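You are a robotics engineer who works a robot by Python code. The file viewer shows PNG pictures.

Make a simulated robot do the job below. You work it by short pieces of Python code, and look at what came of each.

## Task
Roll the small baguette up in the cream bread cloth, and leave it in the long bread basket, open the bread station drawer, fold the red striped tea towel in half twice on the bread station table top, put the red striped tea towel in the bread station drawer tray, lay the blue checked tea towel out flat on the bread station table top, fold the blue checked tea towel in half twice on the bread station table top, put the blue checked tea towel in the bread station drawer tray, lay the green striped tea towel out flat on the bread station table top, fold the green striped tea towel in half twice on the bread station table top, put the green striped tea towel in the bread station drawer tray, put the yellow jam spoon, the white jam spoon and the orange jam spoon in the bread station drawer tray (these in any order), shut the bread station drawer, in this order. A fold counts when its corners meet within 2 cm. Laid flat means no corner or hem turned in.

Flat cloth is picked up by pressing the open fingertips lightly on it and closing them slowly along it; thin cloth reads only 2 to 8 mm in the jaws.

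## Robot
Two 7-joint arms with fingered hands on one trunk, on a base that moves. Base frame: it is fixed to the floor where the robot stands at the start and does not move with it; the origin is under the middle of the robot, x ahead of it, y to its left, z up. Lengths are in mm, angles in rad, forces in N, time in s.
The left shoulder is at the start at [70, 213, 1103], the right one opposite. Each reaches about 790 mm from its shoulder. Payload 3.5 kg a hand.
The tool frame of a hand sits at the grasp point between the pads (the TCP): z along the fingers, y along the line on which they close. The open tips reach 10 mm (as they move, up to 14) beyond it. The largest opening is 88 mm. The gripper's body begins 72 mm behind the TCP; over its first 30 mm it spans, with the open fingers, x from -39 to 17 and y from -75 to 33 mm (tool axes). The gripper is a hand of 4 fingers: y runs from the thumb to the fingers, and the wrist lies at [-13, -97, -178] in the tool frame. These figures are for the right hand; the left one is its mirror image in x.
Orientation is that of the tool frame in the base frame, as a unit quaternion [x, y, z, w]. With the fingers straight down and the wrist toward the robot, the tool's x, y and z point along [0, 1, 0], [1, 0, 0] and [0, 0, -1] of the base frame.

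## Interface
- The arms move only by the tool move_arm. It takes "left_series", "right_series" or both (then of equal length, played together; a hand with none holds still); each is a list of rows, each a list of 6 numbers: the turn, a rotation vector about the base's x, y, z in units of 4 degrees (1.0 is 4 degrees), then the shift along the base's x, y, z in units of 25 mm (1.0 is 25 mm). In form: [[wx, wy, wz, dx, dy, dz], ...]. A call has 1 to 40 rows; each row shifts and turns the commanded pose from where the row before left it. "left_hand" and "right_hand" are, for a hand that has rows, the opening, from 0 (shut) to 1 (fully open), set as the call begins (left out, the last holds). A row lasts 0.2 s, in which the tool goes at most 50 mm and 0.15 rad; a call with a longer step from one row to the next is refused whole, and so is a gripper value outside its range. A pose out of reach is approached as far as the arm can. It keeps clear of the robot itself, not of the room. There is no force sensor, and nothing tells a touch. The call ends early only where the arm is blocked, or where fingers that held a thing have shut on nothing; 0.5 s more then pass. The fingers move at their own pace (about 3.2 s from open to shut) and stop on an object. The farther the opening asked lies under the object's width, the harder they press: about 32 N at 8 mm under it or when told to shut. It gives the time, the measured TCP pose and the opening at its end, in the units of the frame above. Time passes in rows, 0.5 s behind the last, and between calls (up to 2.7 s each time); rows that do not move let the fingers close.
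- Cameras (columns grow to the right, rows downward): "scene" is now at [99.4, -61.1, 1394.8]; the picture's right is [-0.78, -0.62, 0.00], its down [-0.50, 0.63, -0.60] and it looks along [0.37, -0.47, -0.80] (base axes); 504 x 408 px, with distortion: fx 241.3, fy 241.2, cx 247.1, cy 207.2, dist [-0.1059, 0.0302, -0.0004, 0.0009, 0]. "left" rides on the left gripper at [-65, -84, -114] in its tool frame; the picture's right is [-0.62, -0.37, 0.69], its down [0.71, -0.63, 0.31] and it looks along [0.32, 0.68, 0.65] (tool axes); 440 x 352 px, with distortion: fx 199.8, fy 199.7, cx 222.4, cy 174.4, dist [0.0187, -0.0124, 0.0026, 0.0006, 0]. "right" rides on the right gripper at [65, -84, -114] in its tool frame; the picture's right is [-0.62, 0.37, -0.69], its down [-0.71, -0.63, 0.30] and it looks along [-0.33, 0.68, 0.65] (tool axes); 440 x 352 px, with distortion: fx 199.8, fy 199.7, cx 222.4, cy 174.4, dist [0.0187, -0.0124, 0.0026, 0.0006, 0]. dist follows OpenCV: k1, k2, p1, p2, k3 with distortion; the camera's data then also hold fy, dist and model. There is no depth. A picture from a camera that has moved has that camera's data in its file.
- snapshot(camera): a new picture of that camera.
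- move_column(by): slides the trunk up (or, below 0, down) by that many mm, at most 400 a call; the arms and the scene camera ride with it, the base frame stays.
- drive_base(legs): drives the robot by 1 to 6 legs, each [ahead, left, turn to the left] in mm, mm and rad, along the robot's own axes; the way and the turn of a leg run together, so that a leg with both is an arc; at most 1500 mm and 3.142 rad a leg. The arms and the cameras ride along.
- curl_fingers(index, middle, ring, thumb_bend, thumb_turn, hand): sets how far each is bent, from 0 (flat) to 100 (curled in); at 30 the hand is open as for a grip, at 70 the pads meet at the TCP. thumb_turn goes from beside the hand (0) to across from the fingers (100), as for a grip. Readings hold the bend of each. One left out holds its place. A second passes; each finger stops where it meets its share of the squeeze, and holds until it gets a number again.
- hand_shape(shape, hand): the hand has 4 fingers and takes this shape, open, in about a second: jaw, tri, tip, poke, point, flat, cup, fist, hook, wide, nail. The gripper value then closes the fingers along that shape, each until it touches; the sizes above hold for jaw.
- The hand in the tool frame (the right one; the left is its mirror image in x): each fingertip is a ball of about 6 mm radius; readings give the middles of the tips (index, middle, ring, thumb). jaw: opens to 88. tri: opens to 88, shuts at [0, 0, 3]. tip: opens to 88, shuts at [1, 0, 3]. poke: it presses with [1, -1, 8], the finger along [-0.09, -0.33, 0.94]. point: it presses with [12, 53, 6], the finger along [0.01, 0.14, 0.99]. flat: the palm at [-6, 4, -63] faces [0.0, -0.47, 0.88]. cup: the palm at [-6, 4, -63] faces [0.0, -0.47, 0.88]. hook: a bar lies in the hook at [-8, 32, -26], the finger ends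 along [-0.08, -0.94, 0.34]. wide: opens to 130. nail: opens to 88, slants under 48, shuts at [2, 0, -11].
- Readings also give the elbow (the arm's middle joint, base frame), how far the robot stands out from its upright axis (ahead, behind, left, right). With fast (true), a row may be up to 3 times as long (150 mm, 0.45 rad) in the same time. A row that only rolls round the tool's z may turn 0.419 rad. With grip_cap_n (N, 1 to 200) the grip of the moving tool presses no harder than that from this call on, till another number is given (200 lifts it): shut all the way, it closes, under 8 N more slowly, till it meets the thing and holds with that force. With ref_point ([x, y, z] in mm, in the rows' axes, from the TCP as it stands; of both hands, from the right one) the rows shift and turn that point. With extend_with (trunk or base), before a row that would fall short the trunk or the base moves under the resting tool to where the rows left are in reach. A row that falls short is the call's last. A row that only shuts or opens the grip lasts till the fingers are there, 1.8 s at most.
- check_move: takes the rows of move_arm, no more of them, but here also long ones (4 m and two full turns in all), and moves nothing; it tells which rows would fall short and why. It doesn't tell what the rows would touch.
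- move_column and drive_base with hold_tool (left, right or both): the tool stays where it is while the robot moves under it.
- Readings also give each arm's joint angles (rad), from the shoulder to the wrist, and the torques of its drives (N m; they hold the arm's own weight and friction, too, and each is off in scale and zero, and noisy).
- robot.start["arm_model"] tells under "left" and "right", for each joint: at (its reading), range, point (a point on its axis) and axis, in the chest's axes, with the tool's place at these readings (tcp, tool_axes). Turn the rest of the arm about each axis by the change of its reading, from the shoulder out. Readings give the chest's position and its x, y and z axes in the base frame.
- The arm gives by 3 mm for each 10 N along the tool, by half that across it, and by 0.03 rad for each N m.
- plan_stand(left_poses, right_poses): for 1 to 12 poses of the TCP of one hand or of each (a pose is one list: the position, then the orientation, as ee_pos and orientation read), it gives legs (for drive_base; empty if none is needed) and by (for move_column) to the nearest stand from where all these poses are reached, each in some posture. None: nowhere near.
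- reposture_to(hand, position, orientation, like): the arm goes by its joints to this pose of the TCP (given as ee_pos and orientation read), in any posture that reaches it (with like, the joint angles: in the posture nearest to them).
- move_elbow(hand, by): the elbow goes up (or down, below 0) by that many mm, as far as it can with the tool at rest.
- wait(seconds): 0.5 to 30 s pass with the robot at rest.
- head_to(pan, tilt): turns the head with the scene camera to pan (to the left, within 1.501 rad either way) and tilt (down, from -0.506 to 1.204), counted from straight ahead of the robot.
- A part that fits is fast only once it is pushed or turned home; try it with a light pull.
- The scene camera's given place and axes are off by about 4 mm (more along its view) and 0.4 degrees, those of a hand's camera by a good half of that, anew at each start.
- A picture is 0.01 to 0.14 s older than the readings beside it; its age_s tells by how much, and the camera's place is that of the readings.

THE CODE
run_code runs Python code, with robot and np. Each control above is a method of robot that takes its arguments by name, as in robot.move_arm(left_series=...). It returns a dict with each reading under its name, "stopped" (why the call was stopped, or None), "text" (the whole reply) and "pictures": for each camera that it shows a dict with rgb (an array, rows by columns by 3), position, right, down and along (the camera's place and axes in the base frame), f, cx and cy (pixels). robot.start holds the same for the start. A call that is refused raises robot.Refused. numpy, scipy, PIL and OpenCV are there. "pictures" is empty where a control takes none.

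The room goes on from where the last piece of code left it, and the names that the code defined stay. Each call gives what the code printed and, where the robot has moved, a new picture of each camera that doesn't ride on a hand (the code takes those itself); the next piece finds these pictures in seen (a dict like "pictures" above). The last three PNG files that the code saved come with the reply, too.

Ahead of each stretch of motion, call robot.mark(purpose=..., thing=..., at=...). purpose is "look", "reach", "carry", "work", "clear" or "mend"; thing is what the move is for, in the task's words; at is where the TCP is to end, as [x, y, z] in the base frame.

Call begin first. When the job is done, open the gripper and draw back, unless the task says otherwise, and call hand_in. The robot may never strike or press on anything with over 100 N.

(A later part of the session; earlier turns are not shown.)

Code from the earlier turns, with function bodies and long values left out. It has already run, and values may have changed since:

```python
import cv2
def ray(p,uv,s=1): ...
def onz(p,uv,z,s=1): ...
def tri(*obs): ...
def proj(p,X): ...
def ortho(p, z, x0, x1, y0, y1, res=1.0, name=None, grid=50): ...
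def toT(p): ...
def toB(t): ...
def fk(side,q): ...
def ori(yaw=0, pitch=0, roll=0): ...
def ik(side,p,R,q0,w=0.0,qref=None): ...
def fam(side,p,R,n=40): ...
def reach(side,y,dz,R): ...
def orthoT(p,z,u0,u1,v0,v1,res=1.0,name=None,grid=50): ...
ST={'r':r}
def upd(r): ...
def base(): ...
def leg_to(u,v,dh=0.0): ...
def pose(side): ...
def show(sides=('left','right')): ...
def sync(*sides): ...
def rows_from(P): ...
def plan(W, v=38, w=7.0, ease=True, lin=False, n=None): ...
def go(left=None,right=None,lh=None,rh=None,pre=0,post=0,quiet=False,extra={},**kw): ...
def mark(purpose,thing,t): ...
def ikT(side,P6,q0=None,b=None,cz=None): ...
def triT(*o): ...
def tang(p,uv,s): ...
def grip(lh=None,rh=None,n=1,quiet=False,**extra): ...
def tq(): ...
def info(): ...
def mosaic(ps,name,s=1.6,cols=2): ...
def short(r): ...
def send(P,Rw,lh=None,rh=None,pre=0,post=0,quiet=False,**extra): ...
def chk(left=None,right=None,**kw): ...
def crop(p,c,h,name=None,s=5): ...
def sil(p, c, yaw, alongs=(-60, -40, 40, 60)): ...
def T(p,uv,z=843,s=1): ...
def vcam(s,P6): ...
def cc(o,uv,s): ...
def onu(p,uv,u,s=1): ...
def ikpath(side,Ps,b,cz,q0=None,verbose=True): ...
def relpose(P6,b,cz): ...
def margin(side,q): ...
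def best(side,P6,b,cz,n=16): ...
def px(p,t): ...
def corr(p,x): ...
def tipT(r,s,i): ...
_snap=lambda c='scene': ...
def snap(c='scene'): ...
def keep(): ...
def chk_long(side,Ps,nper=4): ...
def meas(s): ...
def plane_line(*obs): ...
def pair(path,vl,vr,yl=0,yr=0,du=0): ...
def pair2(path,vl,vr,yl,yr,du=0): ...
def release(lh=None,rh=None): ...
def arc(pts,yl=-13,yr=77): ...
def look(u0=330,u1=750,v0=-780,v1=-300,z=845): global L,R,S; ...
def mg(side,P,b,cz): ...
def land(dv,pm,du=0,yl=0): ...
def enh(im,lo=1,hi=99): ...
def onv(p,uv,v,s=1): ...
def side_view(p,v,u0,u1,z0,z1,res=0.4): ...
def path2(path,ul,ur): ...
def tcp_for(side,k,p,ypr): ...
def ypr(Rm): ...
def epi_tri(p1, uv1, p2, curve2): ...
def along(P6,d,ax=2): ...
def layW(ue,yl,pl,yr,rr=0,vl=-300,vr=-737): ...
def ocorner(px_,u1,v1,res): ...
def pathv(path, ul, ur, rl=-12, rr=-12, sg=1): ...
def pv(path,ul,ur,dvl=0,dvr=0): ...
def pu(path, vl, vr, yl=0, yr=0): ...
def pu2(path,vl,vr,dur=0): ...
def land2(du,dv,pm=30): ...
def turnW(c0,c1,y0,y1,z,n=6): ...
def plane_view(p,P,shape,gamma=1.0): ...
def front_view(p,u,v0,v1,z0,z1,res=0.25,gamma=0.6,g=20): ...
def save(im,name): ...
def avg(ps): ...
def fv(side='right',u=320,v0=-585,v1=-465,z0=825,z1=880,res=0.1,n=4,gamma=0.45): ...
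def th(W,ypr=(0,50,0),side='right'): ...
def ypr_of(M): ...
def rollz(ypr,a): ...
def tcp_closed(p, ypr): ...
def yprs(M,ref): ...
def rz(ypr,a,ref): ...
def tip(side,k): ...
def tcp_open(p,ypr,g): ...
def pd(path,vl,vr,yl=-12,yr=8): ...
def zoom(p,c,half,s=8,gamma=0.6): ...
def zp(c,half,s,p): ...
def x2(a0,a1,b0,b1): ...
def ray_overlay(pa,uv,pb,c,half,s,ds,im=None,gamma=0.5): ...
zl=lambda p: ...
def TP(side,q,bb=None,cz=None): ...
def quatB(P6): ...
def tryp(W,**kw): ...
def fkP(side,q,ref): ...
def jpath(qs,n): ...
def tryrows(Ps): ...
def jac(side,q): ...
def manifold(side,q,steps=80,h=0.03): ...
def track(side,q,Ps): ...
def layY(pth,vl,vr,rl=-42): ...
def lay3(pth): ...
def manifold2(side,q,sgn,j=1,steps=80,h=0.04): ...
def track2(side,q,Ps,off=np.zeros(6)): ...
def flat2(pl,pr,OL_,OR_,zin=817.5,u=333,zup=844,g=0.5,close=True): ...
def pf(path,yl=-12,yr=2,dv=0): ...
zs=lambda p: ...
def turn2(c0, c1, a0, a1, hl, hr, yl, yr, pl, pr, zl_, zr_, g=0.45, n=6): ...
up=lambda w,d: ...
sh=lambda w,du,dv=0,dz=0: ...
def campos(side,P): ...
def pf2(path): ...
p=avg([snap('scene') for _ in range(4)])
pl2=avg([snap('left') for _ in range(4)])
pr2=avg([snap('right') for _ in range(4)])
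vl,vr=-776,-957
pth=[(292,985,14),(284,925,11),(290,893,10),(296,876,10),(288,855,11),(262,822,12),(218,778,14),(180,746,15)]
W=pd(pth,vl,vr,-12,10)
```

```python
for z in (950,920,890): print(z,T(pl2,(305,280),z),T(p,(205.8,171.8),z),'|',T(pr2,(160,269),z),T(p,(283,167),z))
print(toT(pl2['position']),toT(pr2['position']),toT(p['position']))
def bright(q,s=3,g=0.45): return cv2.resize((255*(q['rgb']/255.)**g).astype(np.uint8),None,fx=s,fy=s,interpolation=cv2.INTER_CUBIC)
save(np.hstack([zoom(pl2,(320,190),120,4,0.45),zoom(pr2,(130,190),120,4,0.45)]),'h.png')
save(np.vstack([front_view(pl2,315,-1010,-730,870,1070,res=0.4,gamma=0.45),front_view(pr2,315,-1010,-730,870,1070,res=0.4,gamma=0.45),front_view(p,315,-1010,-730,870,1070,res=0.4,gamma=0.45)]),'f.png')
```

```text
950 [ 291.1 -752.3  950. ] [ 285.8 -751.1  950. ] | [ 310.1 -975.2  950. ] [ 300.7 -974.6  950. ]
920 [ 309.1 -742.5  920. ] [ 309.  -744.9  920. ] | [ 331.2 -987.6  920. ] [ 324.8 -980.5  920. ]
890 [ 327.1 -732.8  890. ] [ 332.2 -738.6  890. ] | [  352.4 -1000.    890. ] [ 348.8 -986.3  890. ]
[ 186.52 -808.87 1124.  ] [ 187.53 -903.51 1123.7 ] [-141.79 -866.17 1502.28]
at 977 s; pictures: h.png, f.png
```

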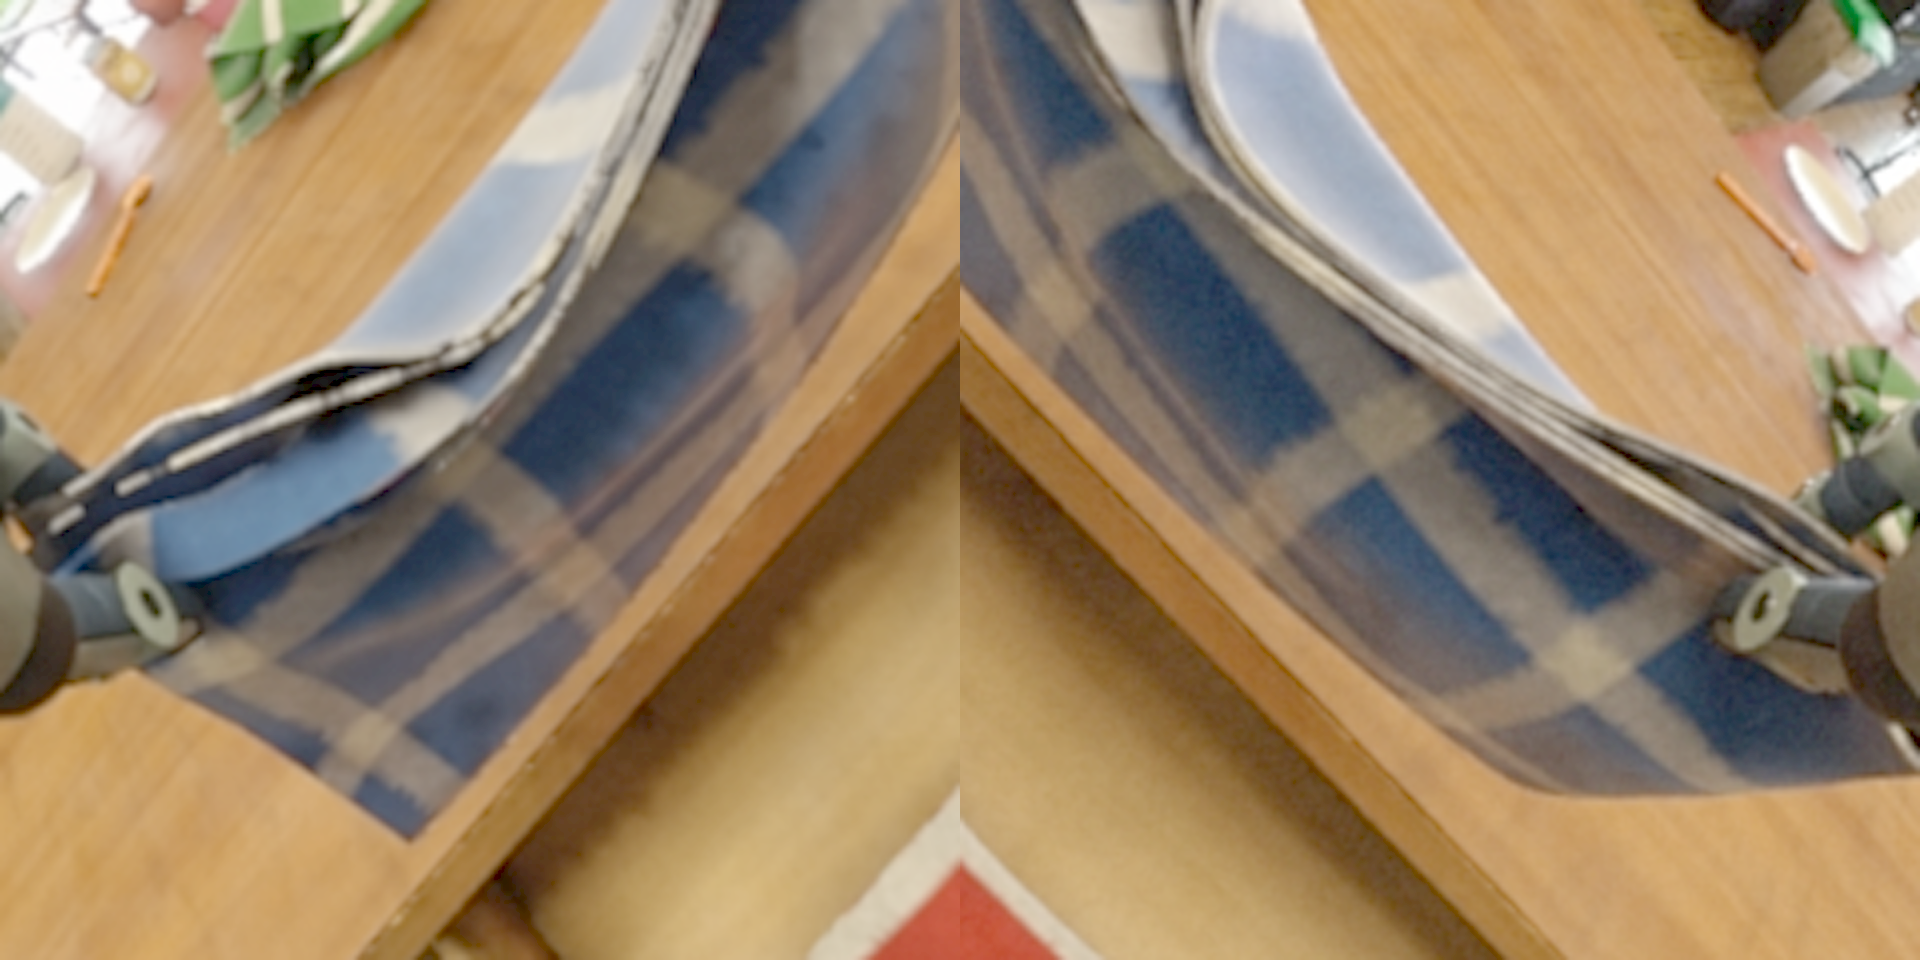

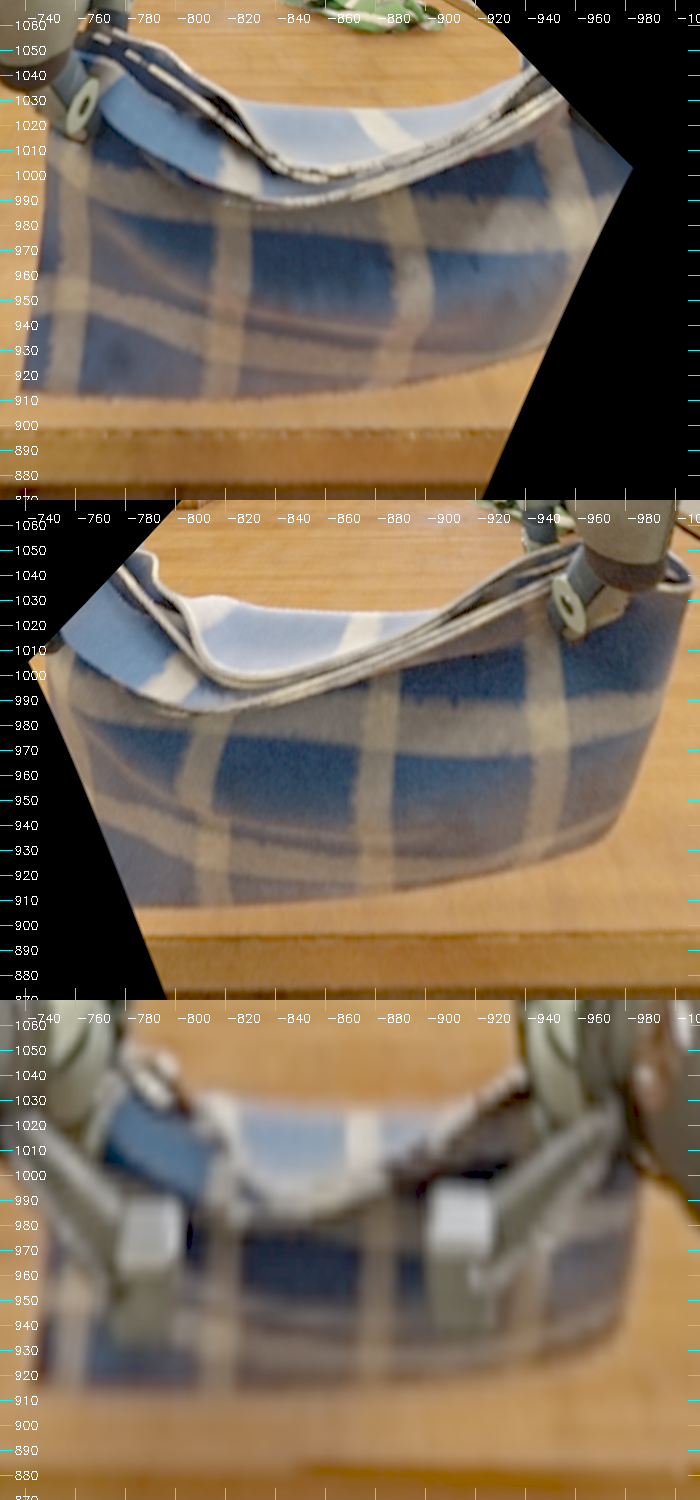

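```python
vl,vr=-780,-962
pth=[(288,1005,13),(276,945,11),(279,900,10),(285,874,10)]
W=pd(pth,vl,vr,-12,10)
if chk(**W,v=20,w=5):
    mark('carry','blue checked tea towel',[180,vl,746])
    go(**W,v=20,w=5)
    pl2=avg([snap('left') for _ in range(4)]); pr2=avg([snap('right') for _ in range(4)])
    save(np.hstack([bright(pl2,2),bright(pr2,2)]),'h.png')
    p=avg([snap('scene') for _ in range(4)]); save(zoom(p,(250,215),60,7),'z.png')
```

```text
10 rows: every row is in reach
t 980.4 stopped None base [-256.46 -863.64   -0.  ] chest z 1222.2
  left [ 285.7 -779.7  874.3] ypr [-12.2  10.   -0.1] gap 0.0 bend [67.0, 100.0, 100.0, 70.0, 100.0] elbow [  98. -610. 1290.] q [ 1.89  0.19  0.51  1.82  0.28  0.69 -0.36]
  right [ 284.7 -961.6  874. ] ypr [10.1 10.1  0.3] gap 0.0 bend [69.0, 100.0, 100.0, 69.0, 100.0] elbow [   73. -1213.  1205.] q [ 1.56  0.55  1.05  1.81  0.5   0.8  -0.79]
   err left [ 0.7  0.3  0.3 -0.2  0.  -0.1]
   err right [-0.3  0.4  0.   0.1  0.1  0.3]
at 981 s; pictures: scene, h.png, z.png
```

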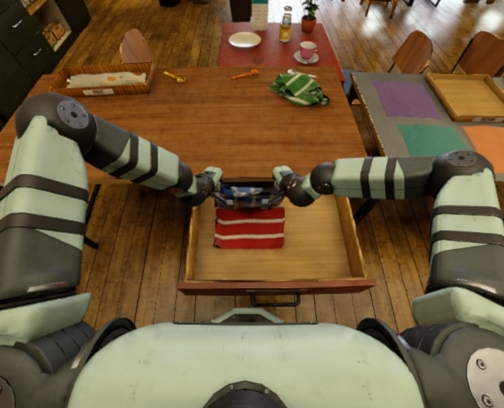

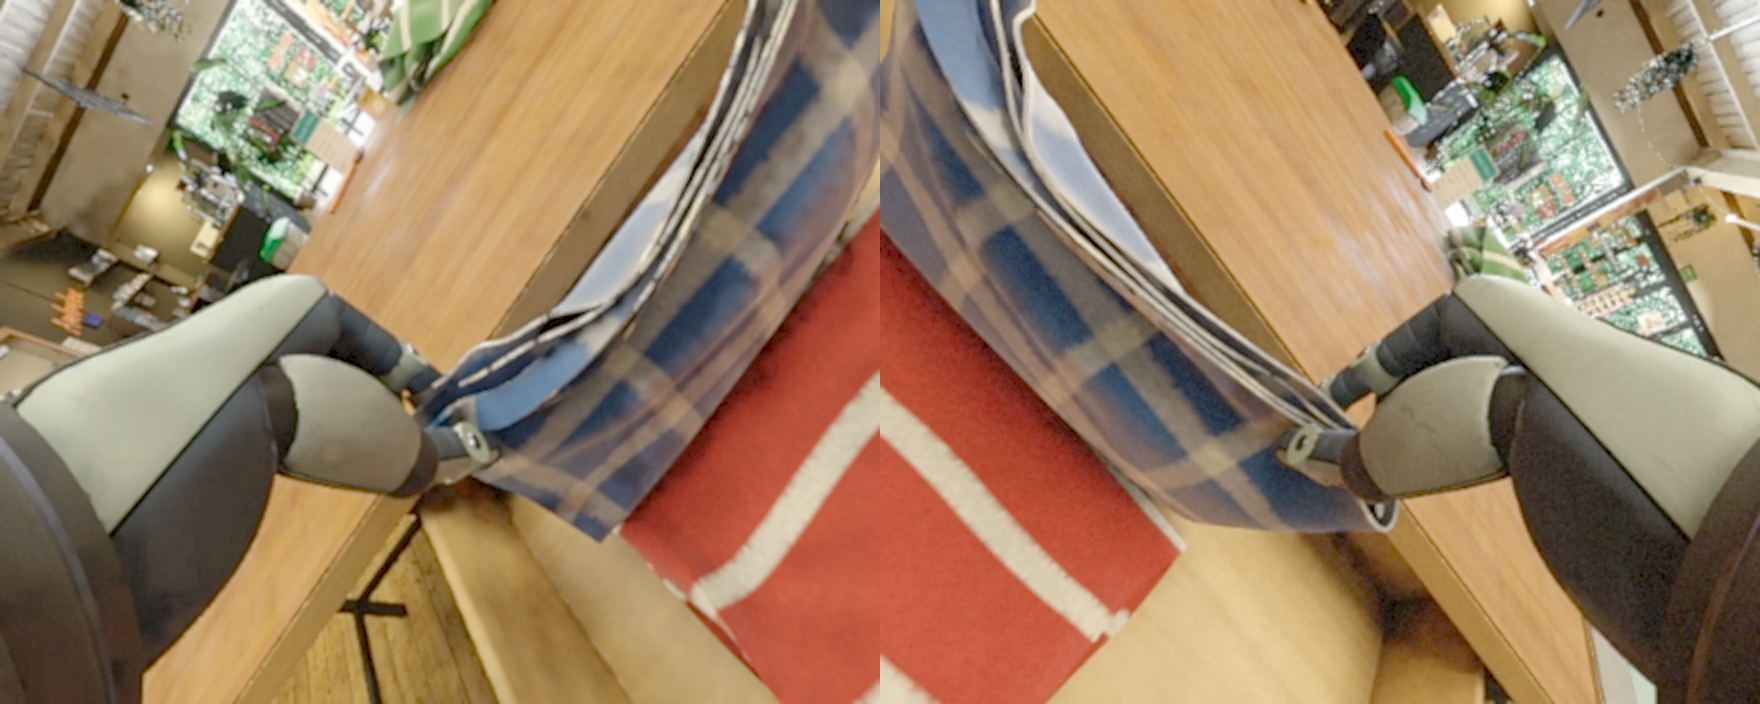

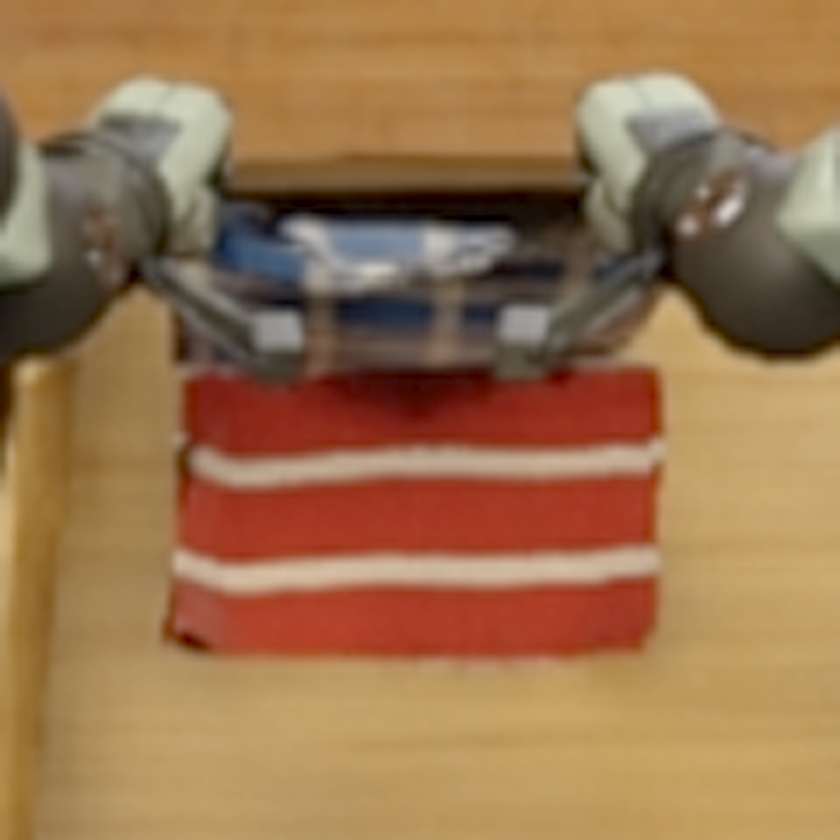

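```python
vl,vr=-782,-965
pth=[(281,855,11),(258,820,12),(218,778,14),(180,748,15)]
W=pd(pth,vl,vr,-12,10)
if chk(**W,v=14,w=5):
    go(**W,v=14,w=5)
    pl2=avg([snap('left') for _ in range(4)]); pr2=avg([snap('right') for _ in range(4)])
    save(np.hstack([bright(pl2,2),bright(pr2,2)]),'h.png')
    p=avg([snap('scene') for _ in range(4)]); save(zoom(p,(250,225),60,7),'z.png')
```

```text
13 rows: every row is in reach
t 983.8 stopped None base [-256.46 -863.64   -0.  ] chest z 1222.2
  left [ 180.1 -781.7  748.5] ypr [-11.9  15.1  -0.2] gap 0.0 bend [67.0, 100.0, 100.0, 70.0, 100.0] elbow [ 104. -654. 1172.] q [ 1.49  0.03  0.28  1.81 -0.07  1.19 -0.43]
  right [ 179.6 -964.5  748.3] ypr [10.1 15.   0.1] gap 0.0 bend [69.0, 100.0, 100.0, 69.0, 100.0] elbow [   78. -1164.  1132.] q [ 1.34  0.34  0.48  1.8  -0.48  1.14 -1.14]
   err left [ 0.1  0.3  0.5  0.1  0.1 -0.2]
   err right [-0.4  0.5  0.3  0.1  0.   0.1]
at 984 s; pictures: scene, h.png, z.png
```

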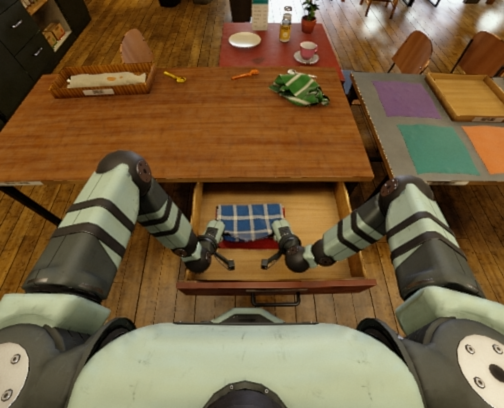

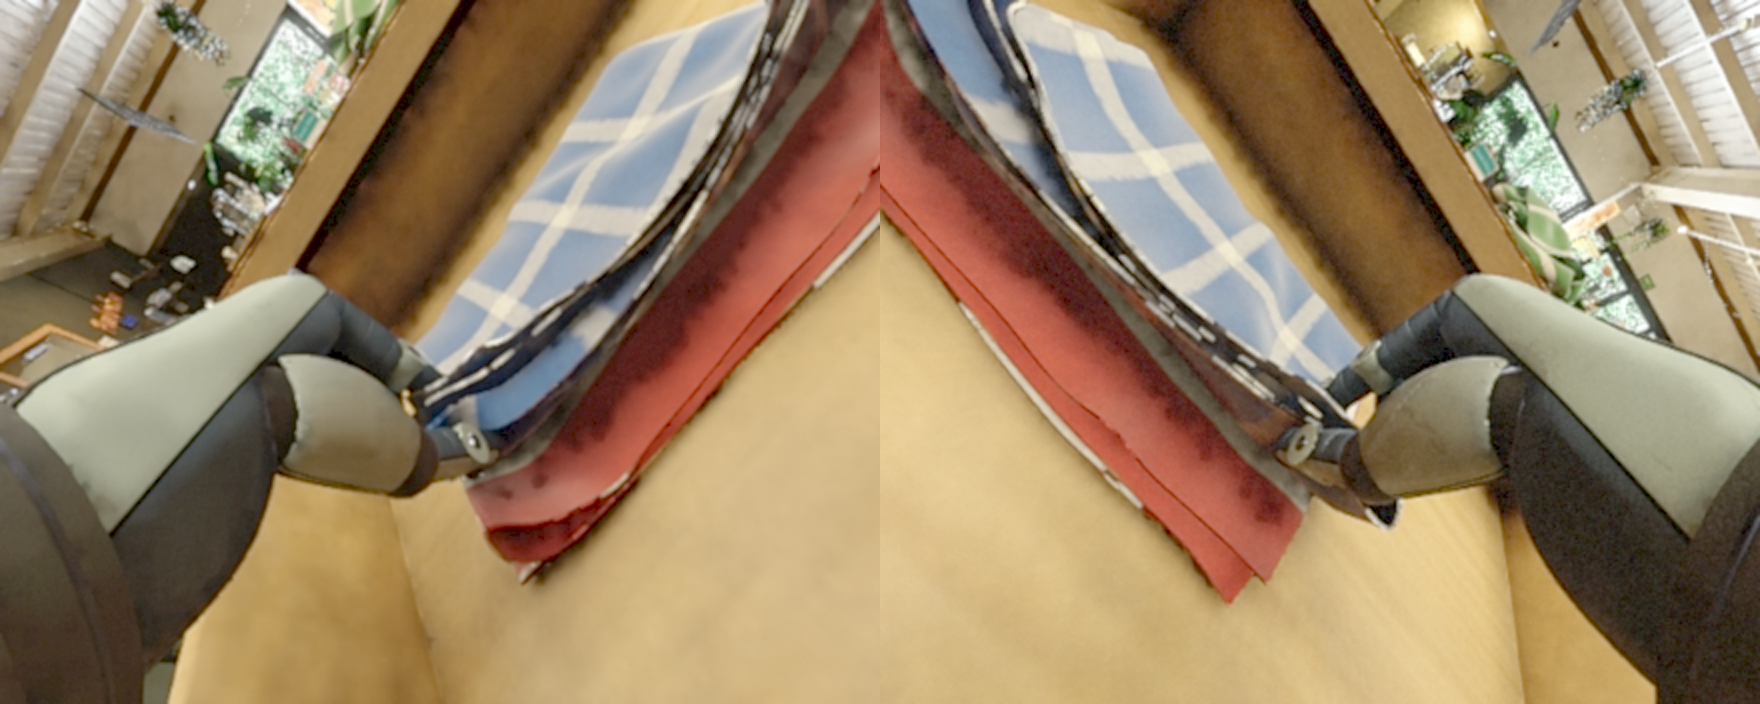

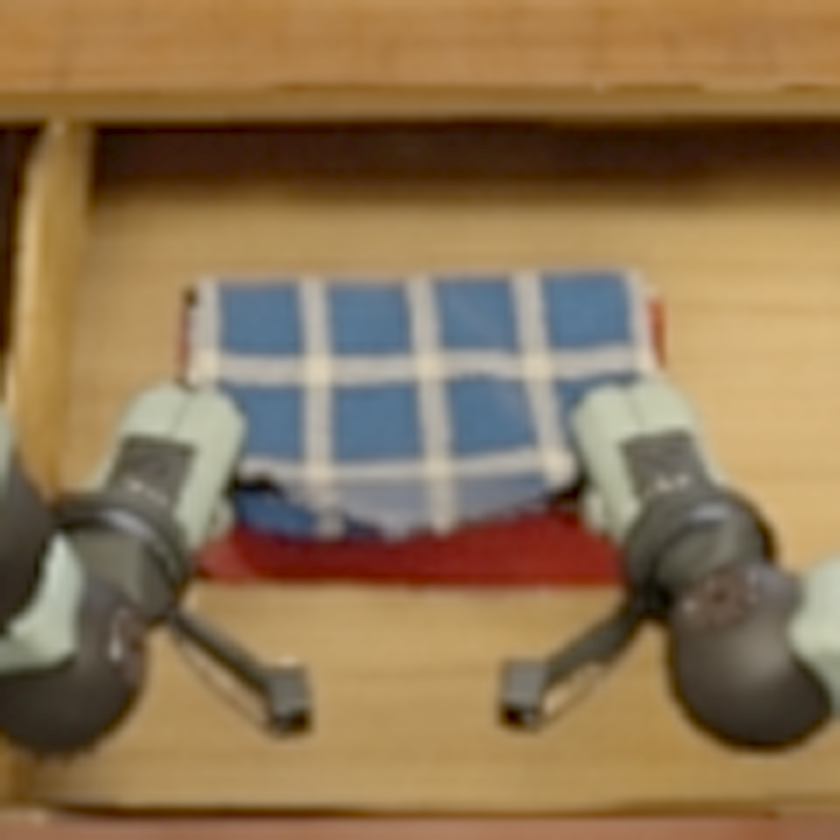

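```python
mark('clear','blue checked tea towel',[170,vl,900])
W=pd([(166,752,13)],vl,vr,-12,10)
go(**W,lh=0.75,rh=0.75,n=10,quiet=True)
r=ST['r']; print(r['left_finger_gap'],r['right_finger_gap'],tip('left',3),tip('left',0))
pl2=avg([snap('left') for _ in range(4)]); pr2=avg([snap('right') for _ in range(4)])
save(np.hstack([bright(pl2,2),bright(pr2,2)]),'h.png')
```

```text
68.7 65.5 [ 129.9  -773.1   739.87] [ 204.2  -789.01  757.93]
at 986 s; pictures: scene, h.png
```

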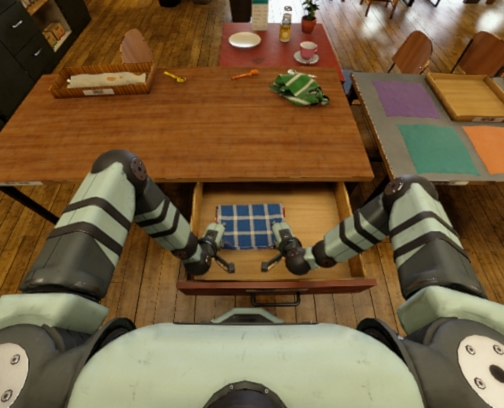

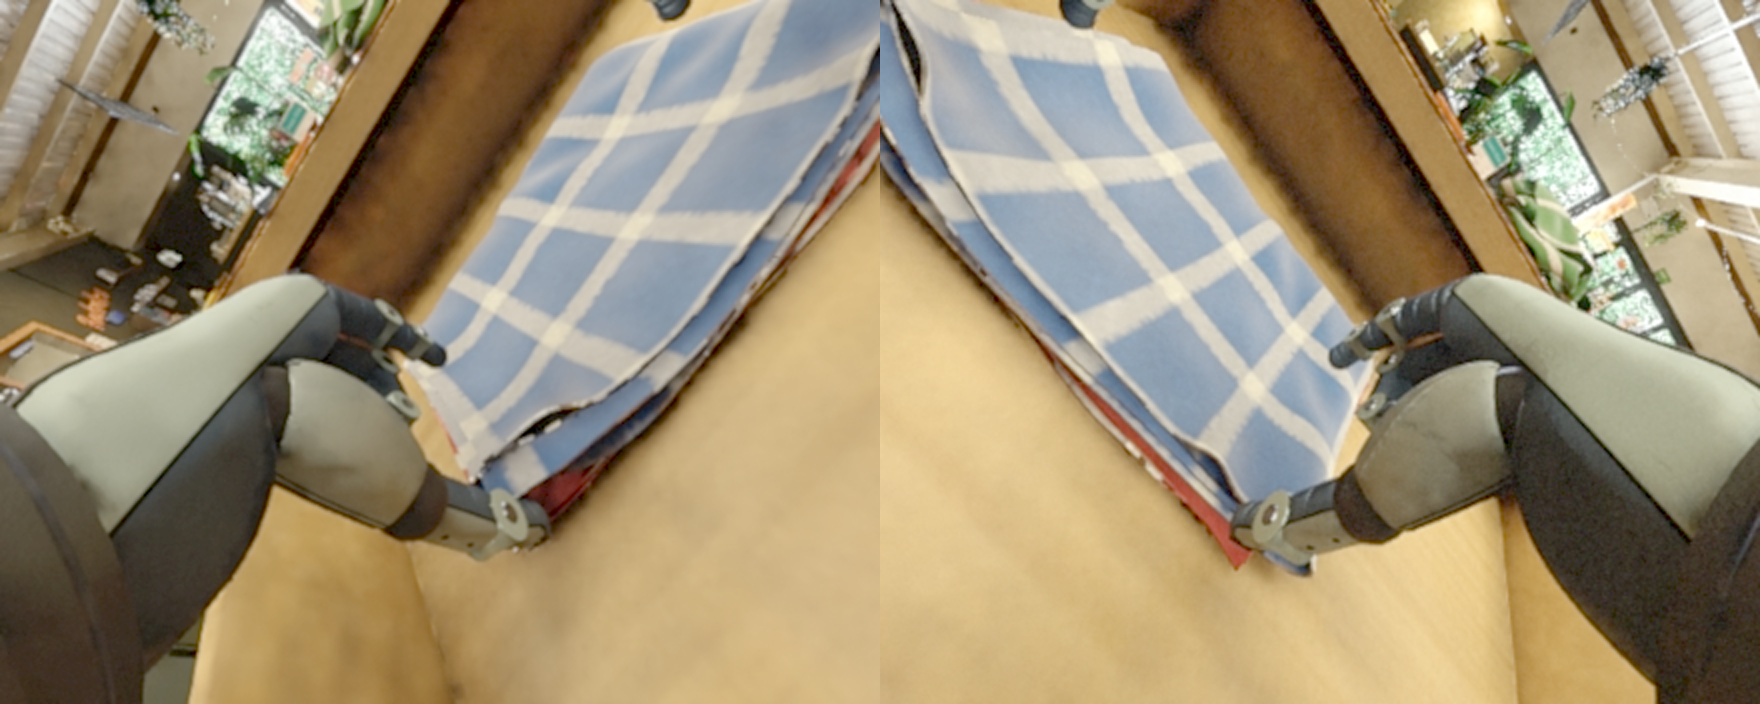

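```python
pa=pl2
W=pd([(160,762,11),(175,800,10)],vl,vr,-12,10)
go(**W,v=16,quiet=True)
pl2=avg([snap('left') for _ in range(5)]); pr2=avg([snap('right') for _ in range(5)])
save(np.hstack([bright(pl2,2),bright(pr2,2)]),'h.png')
save(np.hstack([orthoT(pl2,733,110,220,-850,-730,0.15,None,20),orthoT(pr2,733,110,220,-850,-730,0.15,None,20)]),'o.png')
```

```text
at 988 s; pictures: scene, h.png, o.png
```

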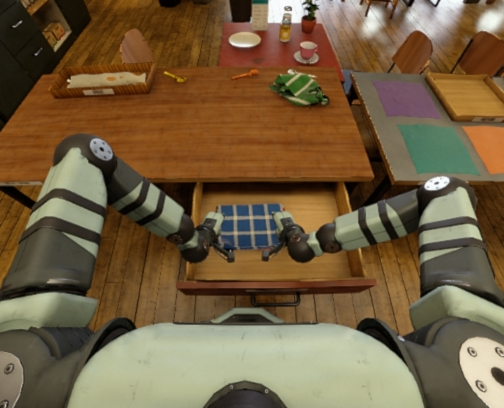

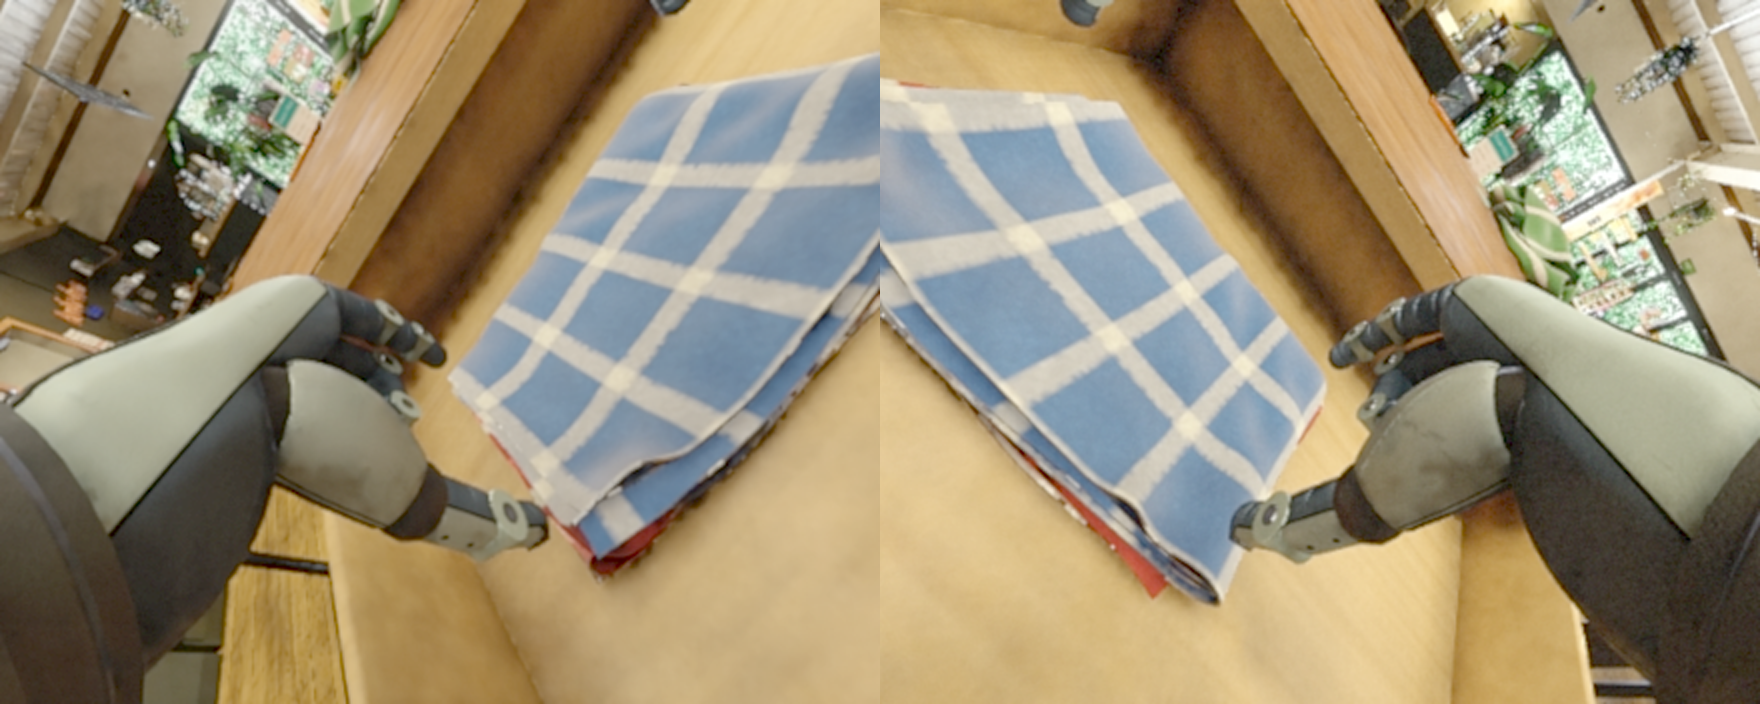

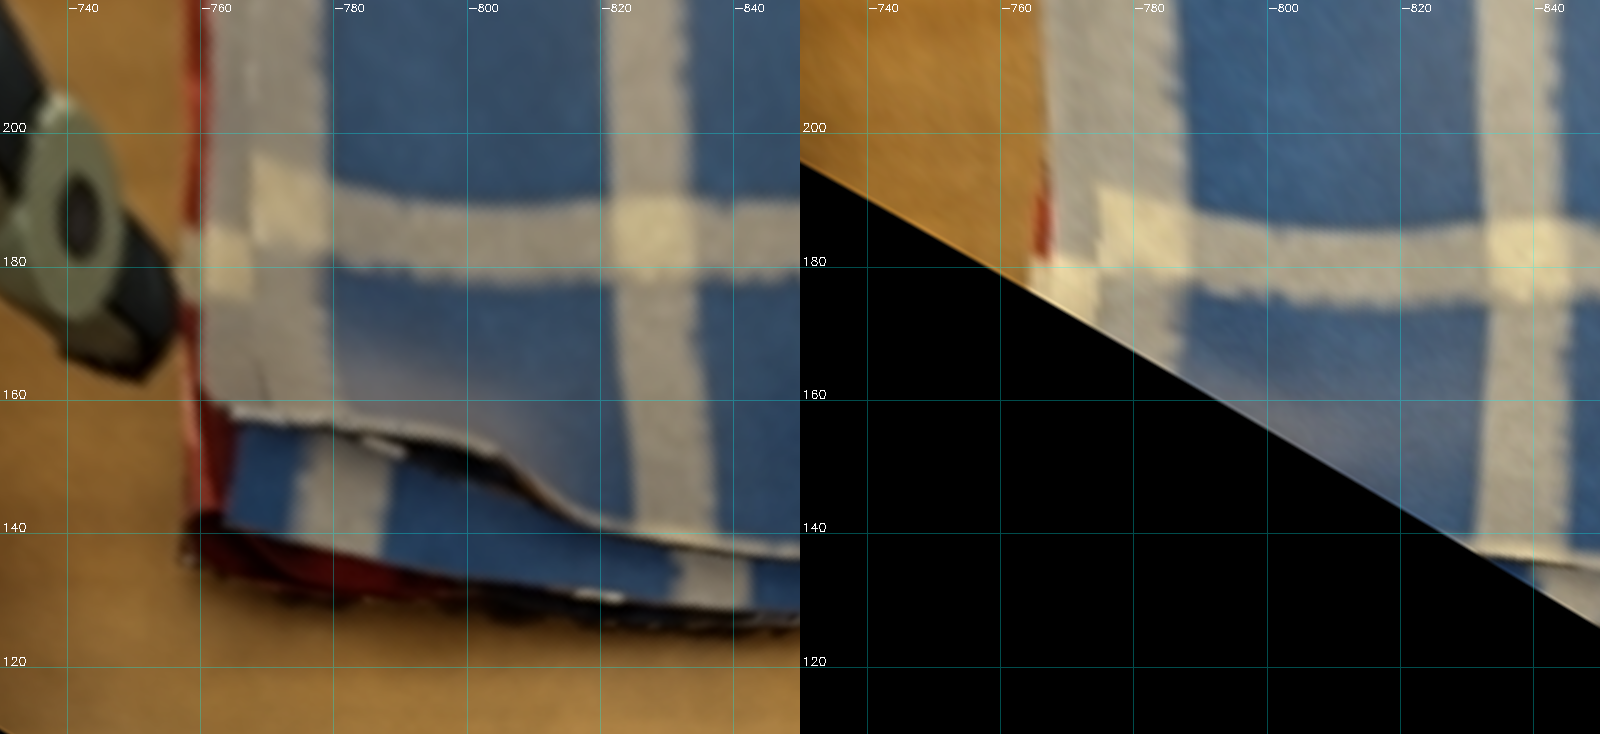

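```python
save(np.hstack([zoom(pa,(255,240),35,11,0.6),zoom(pl2,(295,262),35,11,0.6)]),'z.png')
```

```text
at 988 s; pictures: z.png
```

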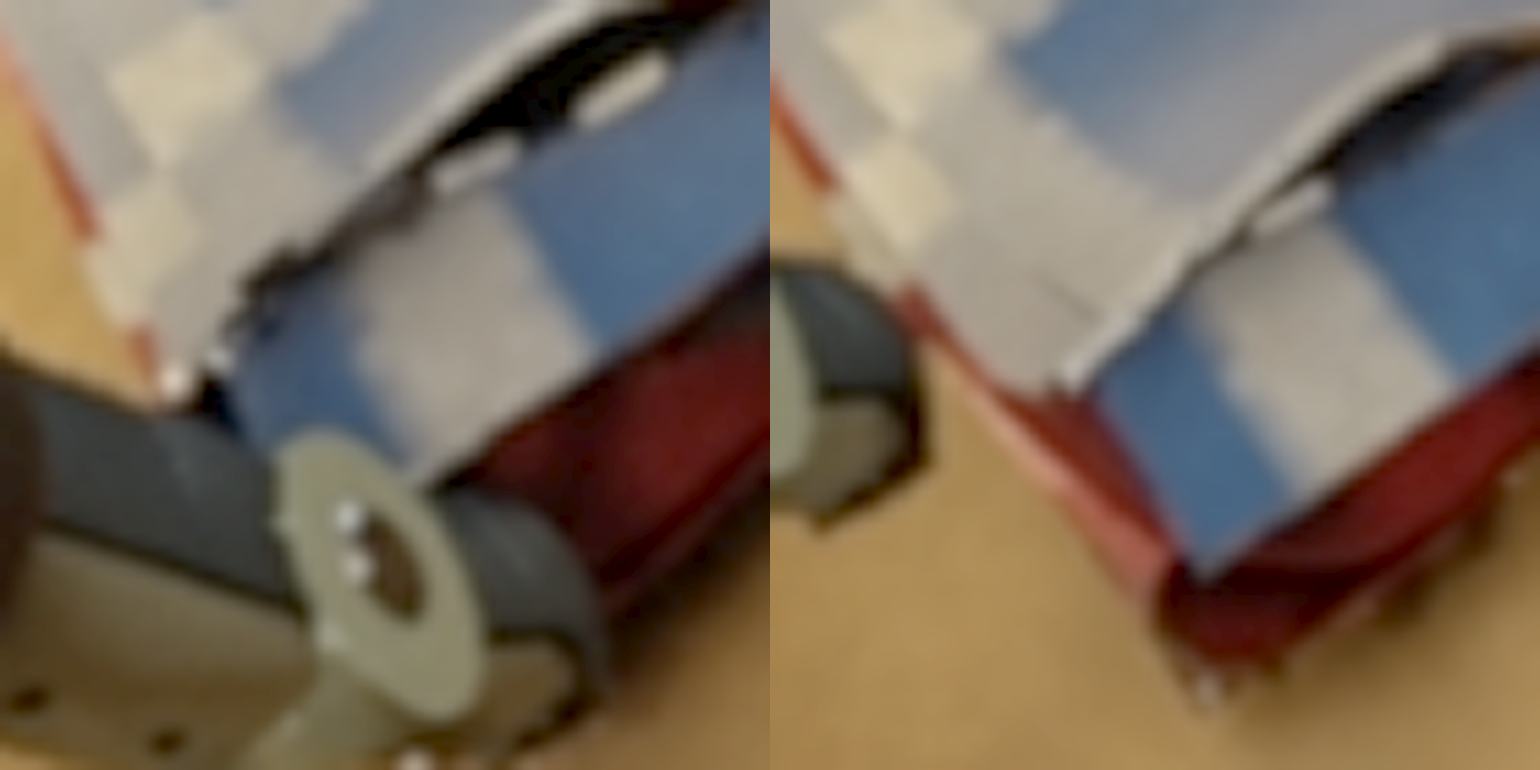

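```python
A=lambda x:(pa,zp((255,240),35,11,x),1); B=lambda x:(pl2,zp((295,262),35,11,(x[0]-770,x[1])),1)
up1=triT(A((215,360)),B((1072,385))); up2=triT(A((175,395)),B((1030,395)))
lo=triT(A((597,365)),B((1458,392))); lo2=triT(A((415,485)),B((1298,505)))
print(up1,up2,lo,lo2)
c=T(pl2,zp((295,262),35,11,(1208-770,582)),lo2[0][2]); print(c,np.linalg.norm(c-up1[0]),np.linalg.norm(c-up2[0]))
```

```text
(array([ 149.3, -770.4,  746.7]), [0.6, 0.6]) (array([ 152. , -766.3,  745.1]), [0.1, 0.1]) (array([ 133.7, -787.6,  737.2]), [0.1, 0.1]) (array([ 134.6, -775.5,  742.1]), [0.2, 0.2])
[ 135.8 -766.8  742.1] 14.709520726386716 16.483021567661666
at 988 s; pictures: none, as the robot has not moved
```

```python
W=dict(left=[[200,-770,900,-12,14,0],[260,-700,1000,-15,22,0]],right=[[200,-975,900,10,14,0],[270,-1060,1000,0,22,0]])
if chk(**W,v=40,w=7):
    mark('clear','blue checked tea towel',[260,-700,1000])
    go(**W,v=40,w=7)
p=avg([snap('scene') for _ in range(8)])
save(np.hstack([zoom(p,(300,88),40,10),zoom(p,(250,228),40,10)]),'z.png')
pl2=avg([snap('left') for _ in range(5)]); pr2=avg([snap('right') for _ in range(5)])
save(np.hstack([bright(pl2,2,0.7),bright(pr2,2,0.7)]),'h.png')
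```

```text
8 rows: every row is in reach
t 990.7 stopped None base [-256.46 -863.64   -0.  ] chest z 1222.7
  left [ 260.6 -699.3  999.4] ypr [-15.   22.1  -0. ] gap 68.7 bend [39.0, 93.0, 95.0, 38.0, 100.0] elbow [   8. -460. 1335.] q [ 2.21  0.75  0.46  2.23  0.05  0.77 -0.92]
  right [  270.6 -1058.8  1000. ] ypr [ 0.1 22.   0. ] gap 65.5 bend [40.0, 93.0, 95.0, 38.0, 100.0] elbow [   -2. -1306.  1227.] q [ 1.62  0.97  1.35  2.19  0.81  1.   -0.71]
   err left [ 0.6  0.7 -0.6  0.   0.1 -0. ]
   err right [0.6 1.2 0.  0.1 0.  0. ]
at 991 s; pictures: scene, z.png, h.png
```

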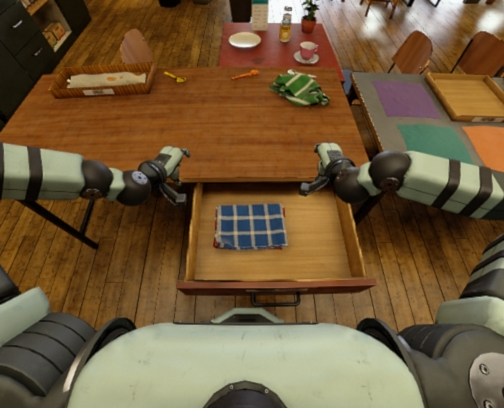

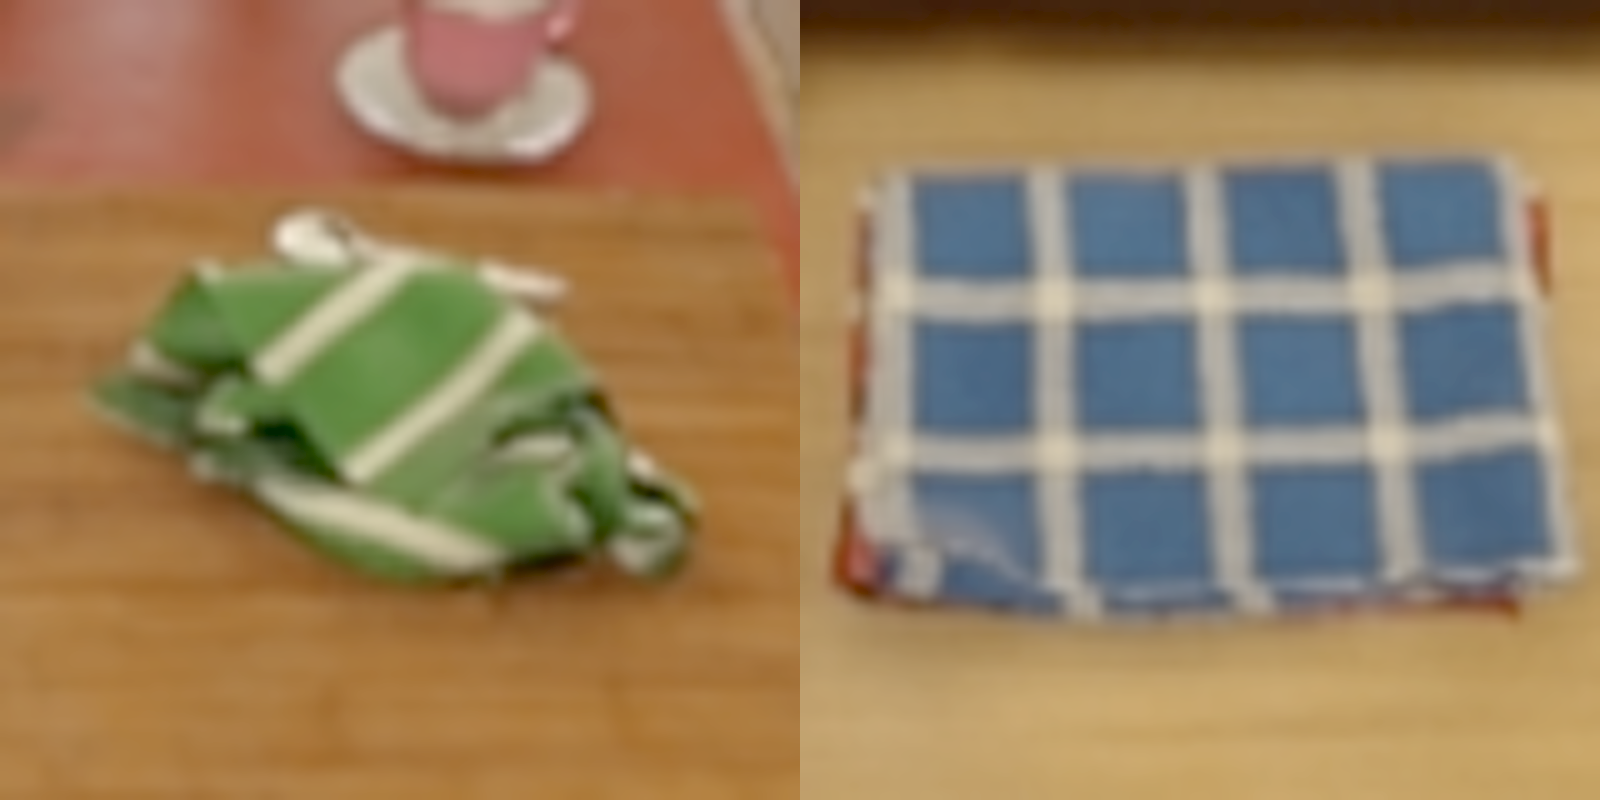

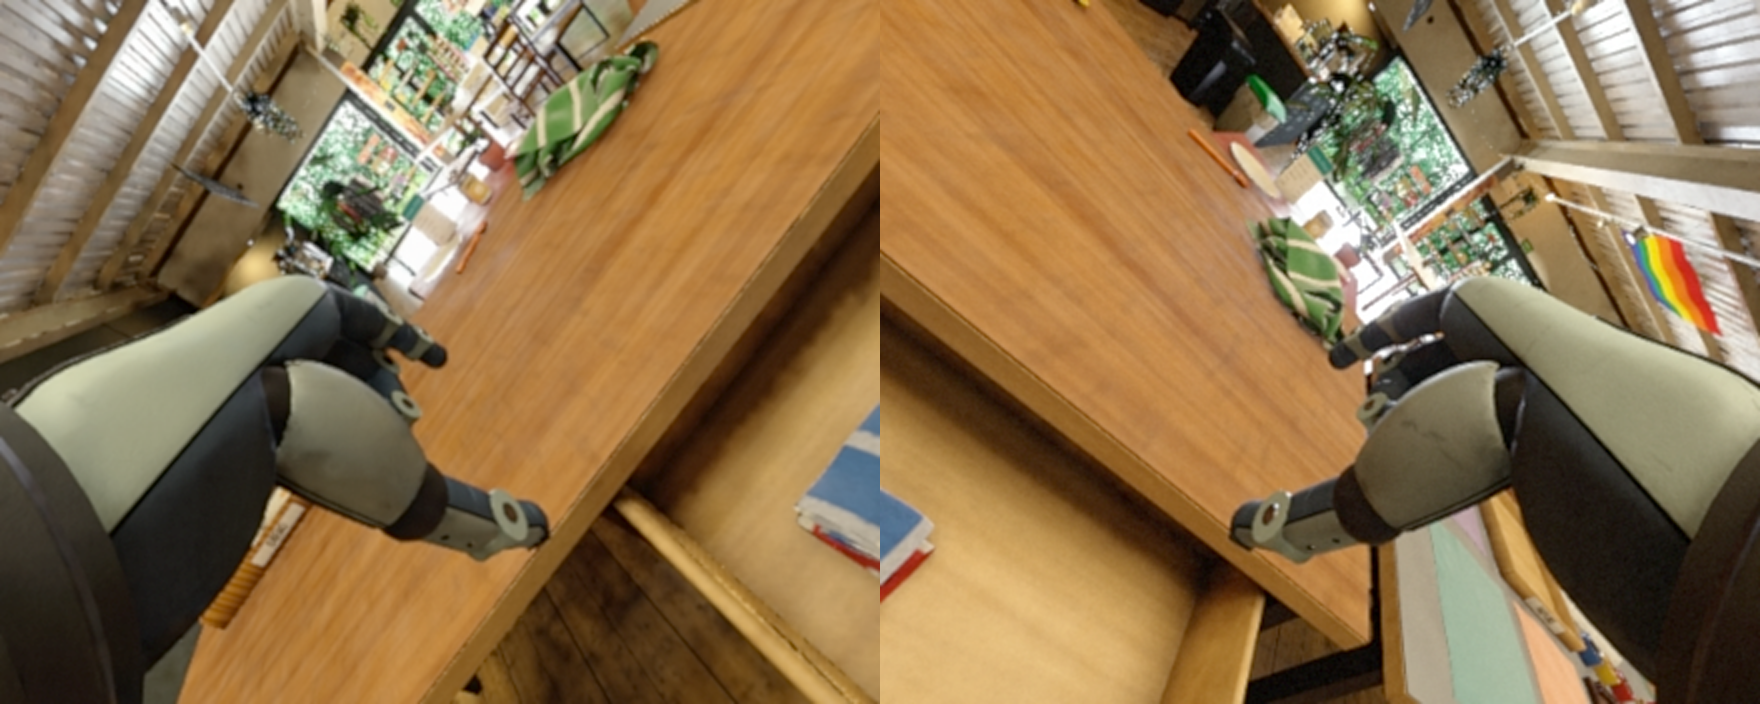

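```python
b=base()
mark('reach','green striped tea towel',[756,-740,1000])
l1=leg_to(-30,-540)
upd(robot.drive_base(legs=[l1,[250,0,0]])); sync(); show()
upd(robot.head_to(pan=-0.55,tilt=0.85))
p=avg([snap('scene') for _ in range(8)])
o=orthoT(p,850,660,1020,-1280,-900,0.4,'o.png',50)
pl2=avg([snap('left') for _ in range(5)]); pr2=avg([snap('right') for _ in range(5)])
save(np.hstack([bright(pl2,2,0.7),bright(pr2,2,0.7)]),'h.png')
```

```text
t 994.8 stopped None base [ 222.36 -532.37    0.  ] chest z 1222.7
  left [ 741.1 -365.9  998.8] ypr [-14.4  21.9  -0.1] gap 68.7 bend [39.0, 93.0, 95.0, 38.0, 100.0] elbow [ 484. -128. 1335.] q [ 2.21  0.76  0.46  2.24  0.05  0.78 -0.93]
  right [ 754.5 -726.2  999. ] ypr [ 0.5 21.8 -0.1] gap 65.5 bend [40.0, 93.0, 95.0, 38.0, 100.0] elbow [ 482. -976. 1227.] q [ 1.63  0.97  1.35  2.2   0.82  1.   -0.7 ]
at 996 s; pictures: scene, o.png, h.png
```

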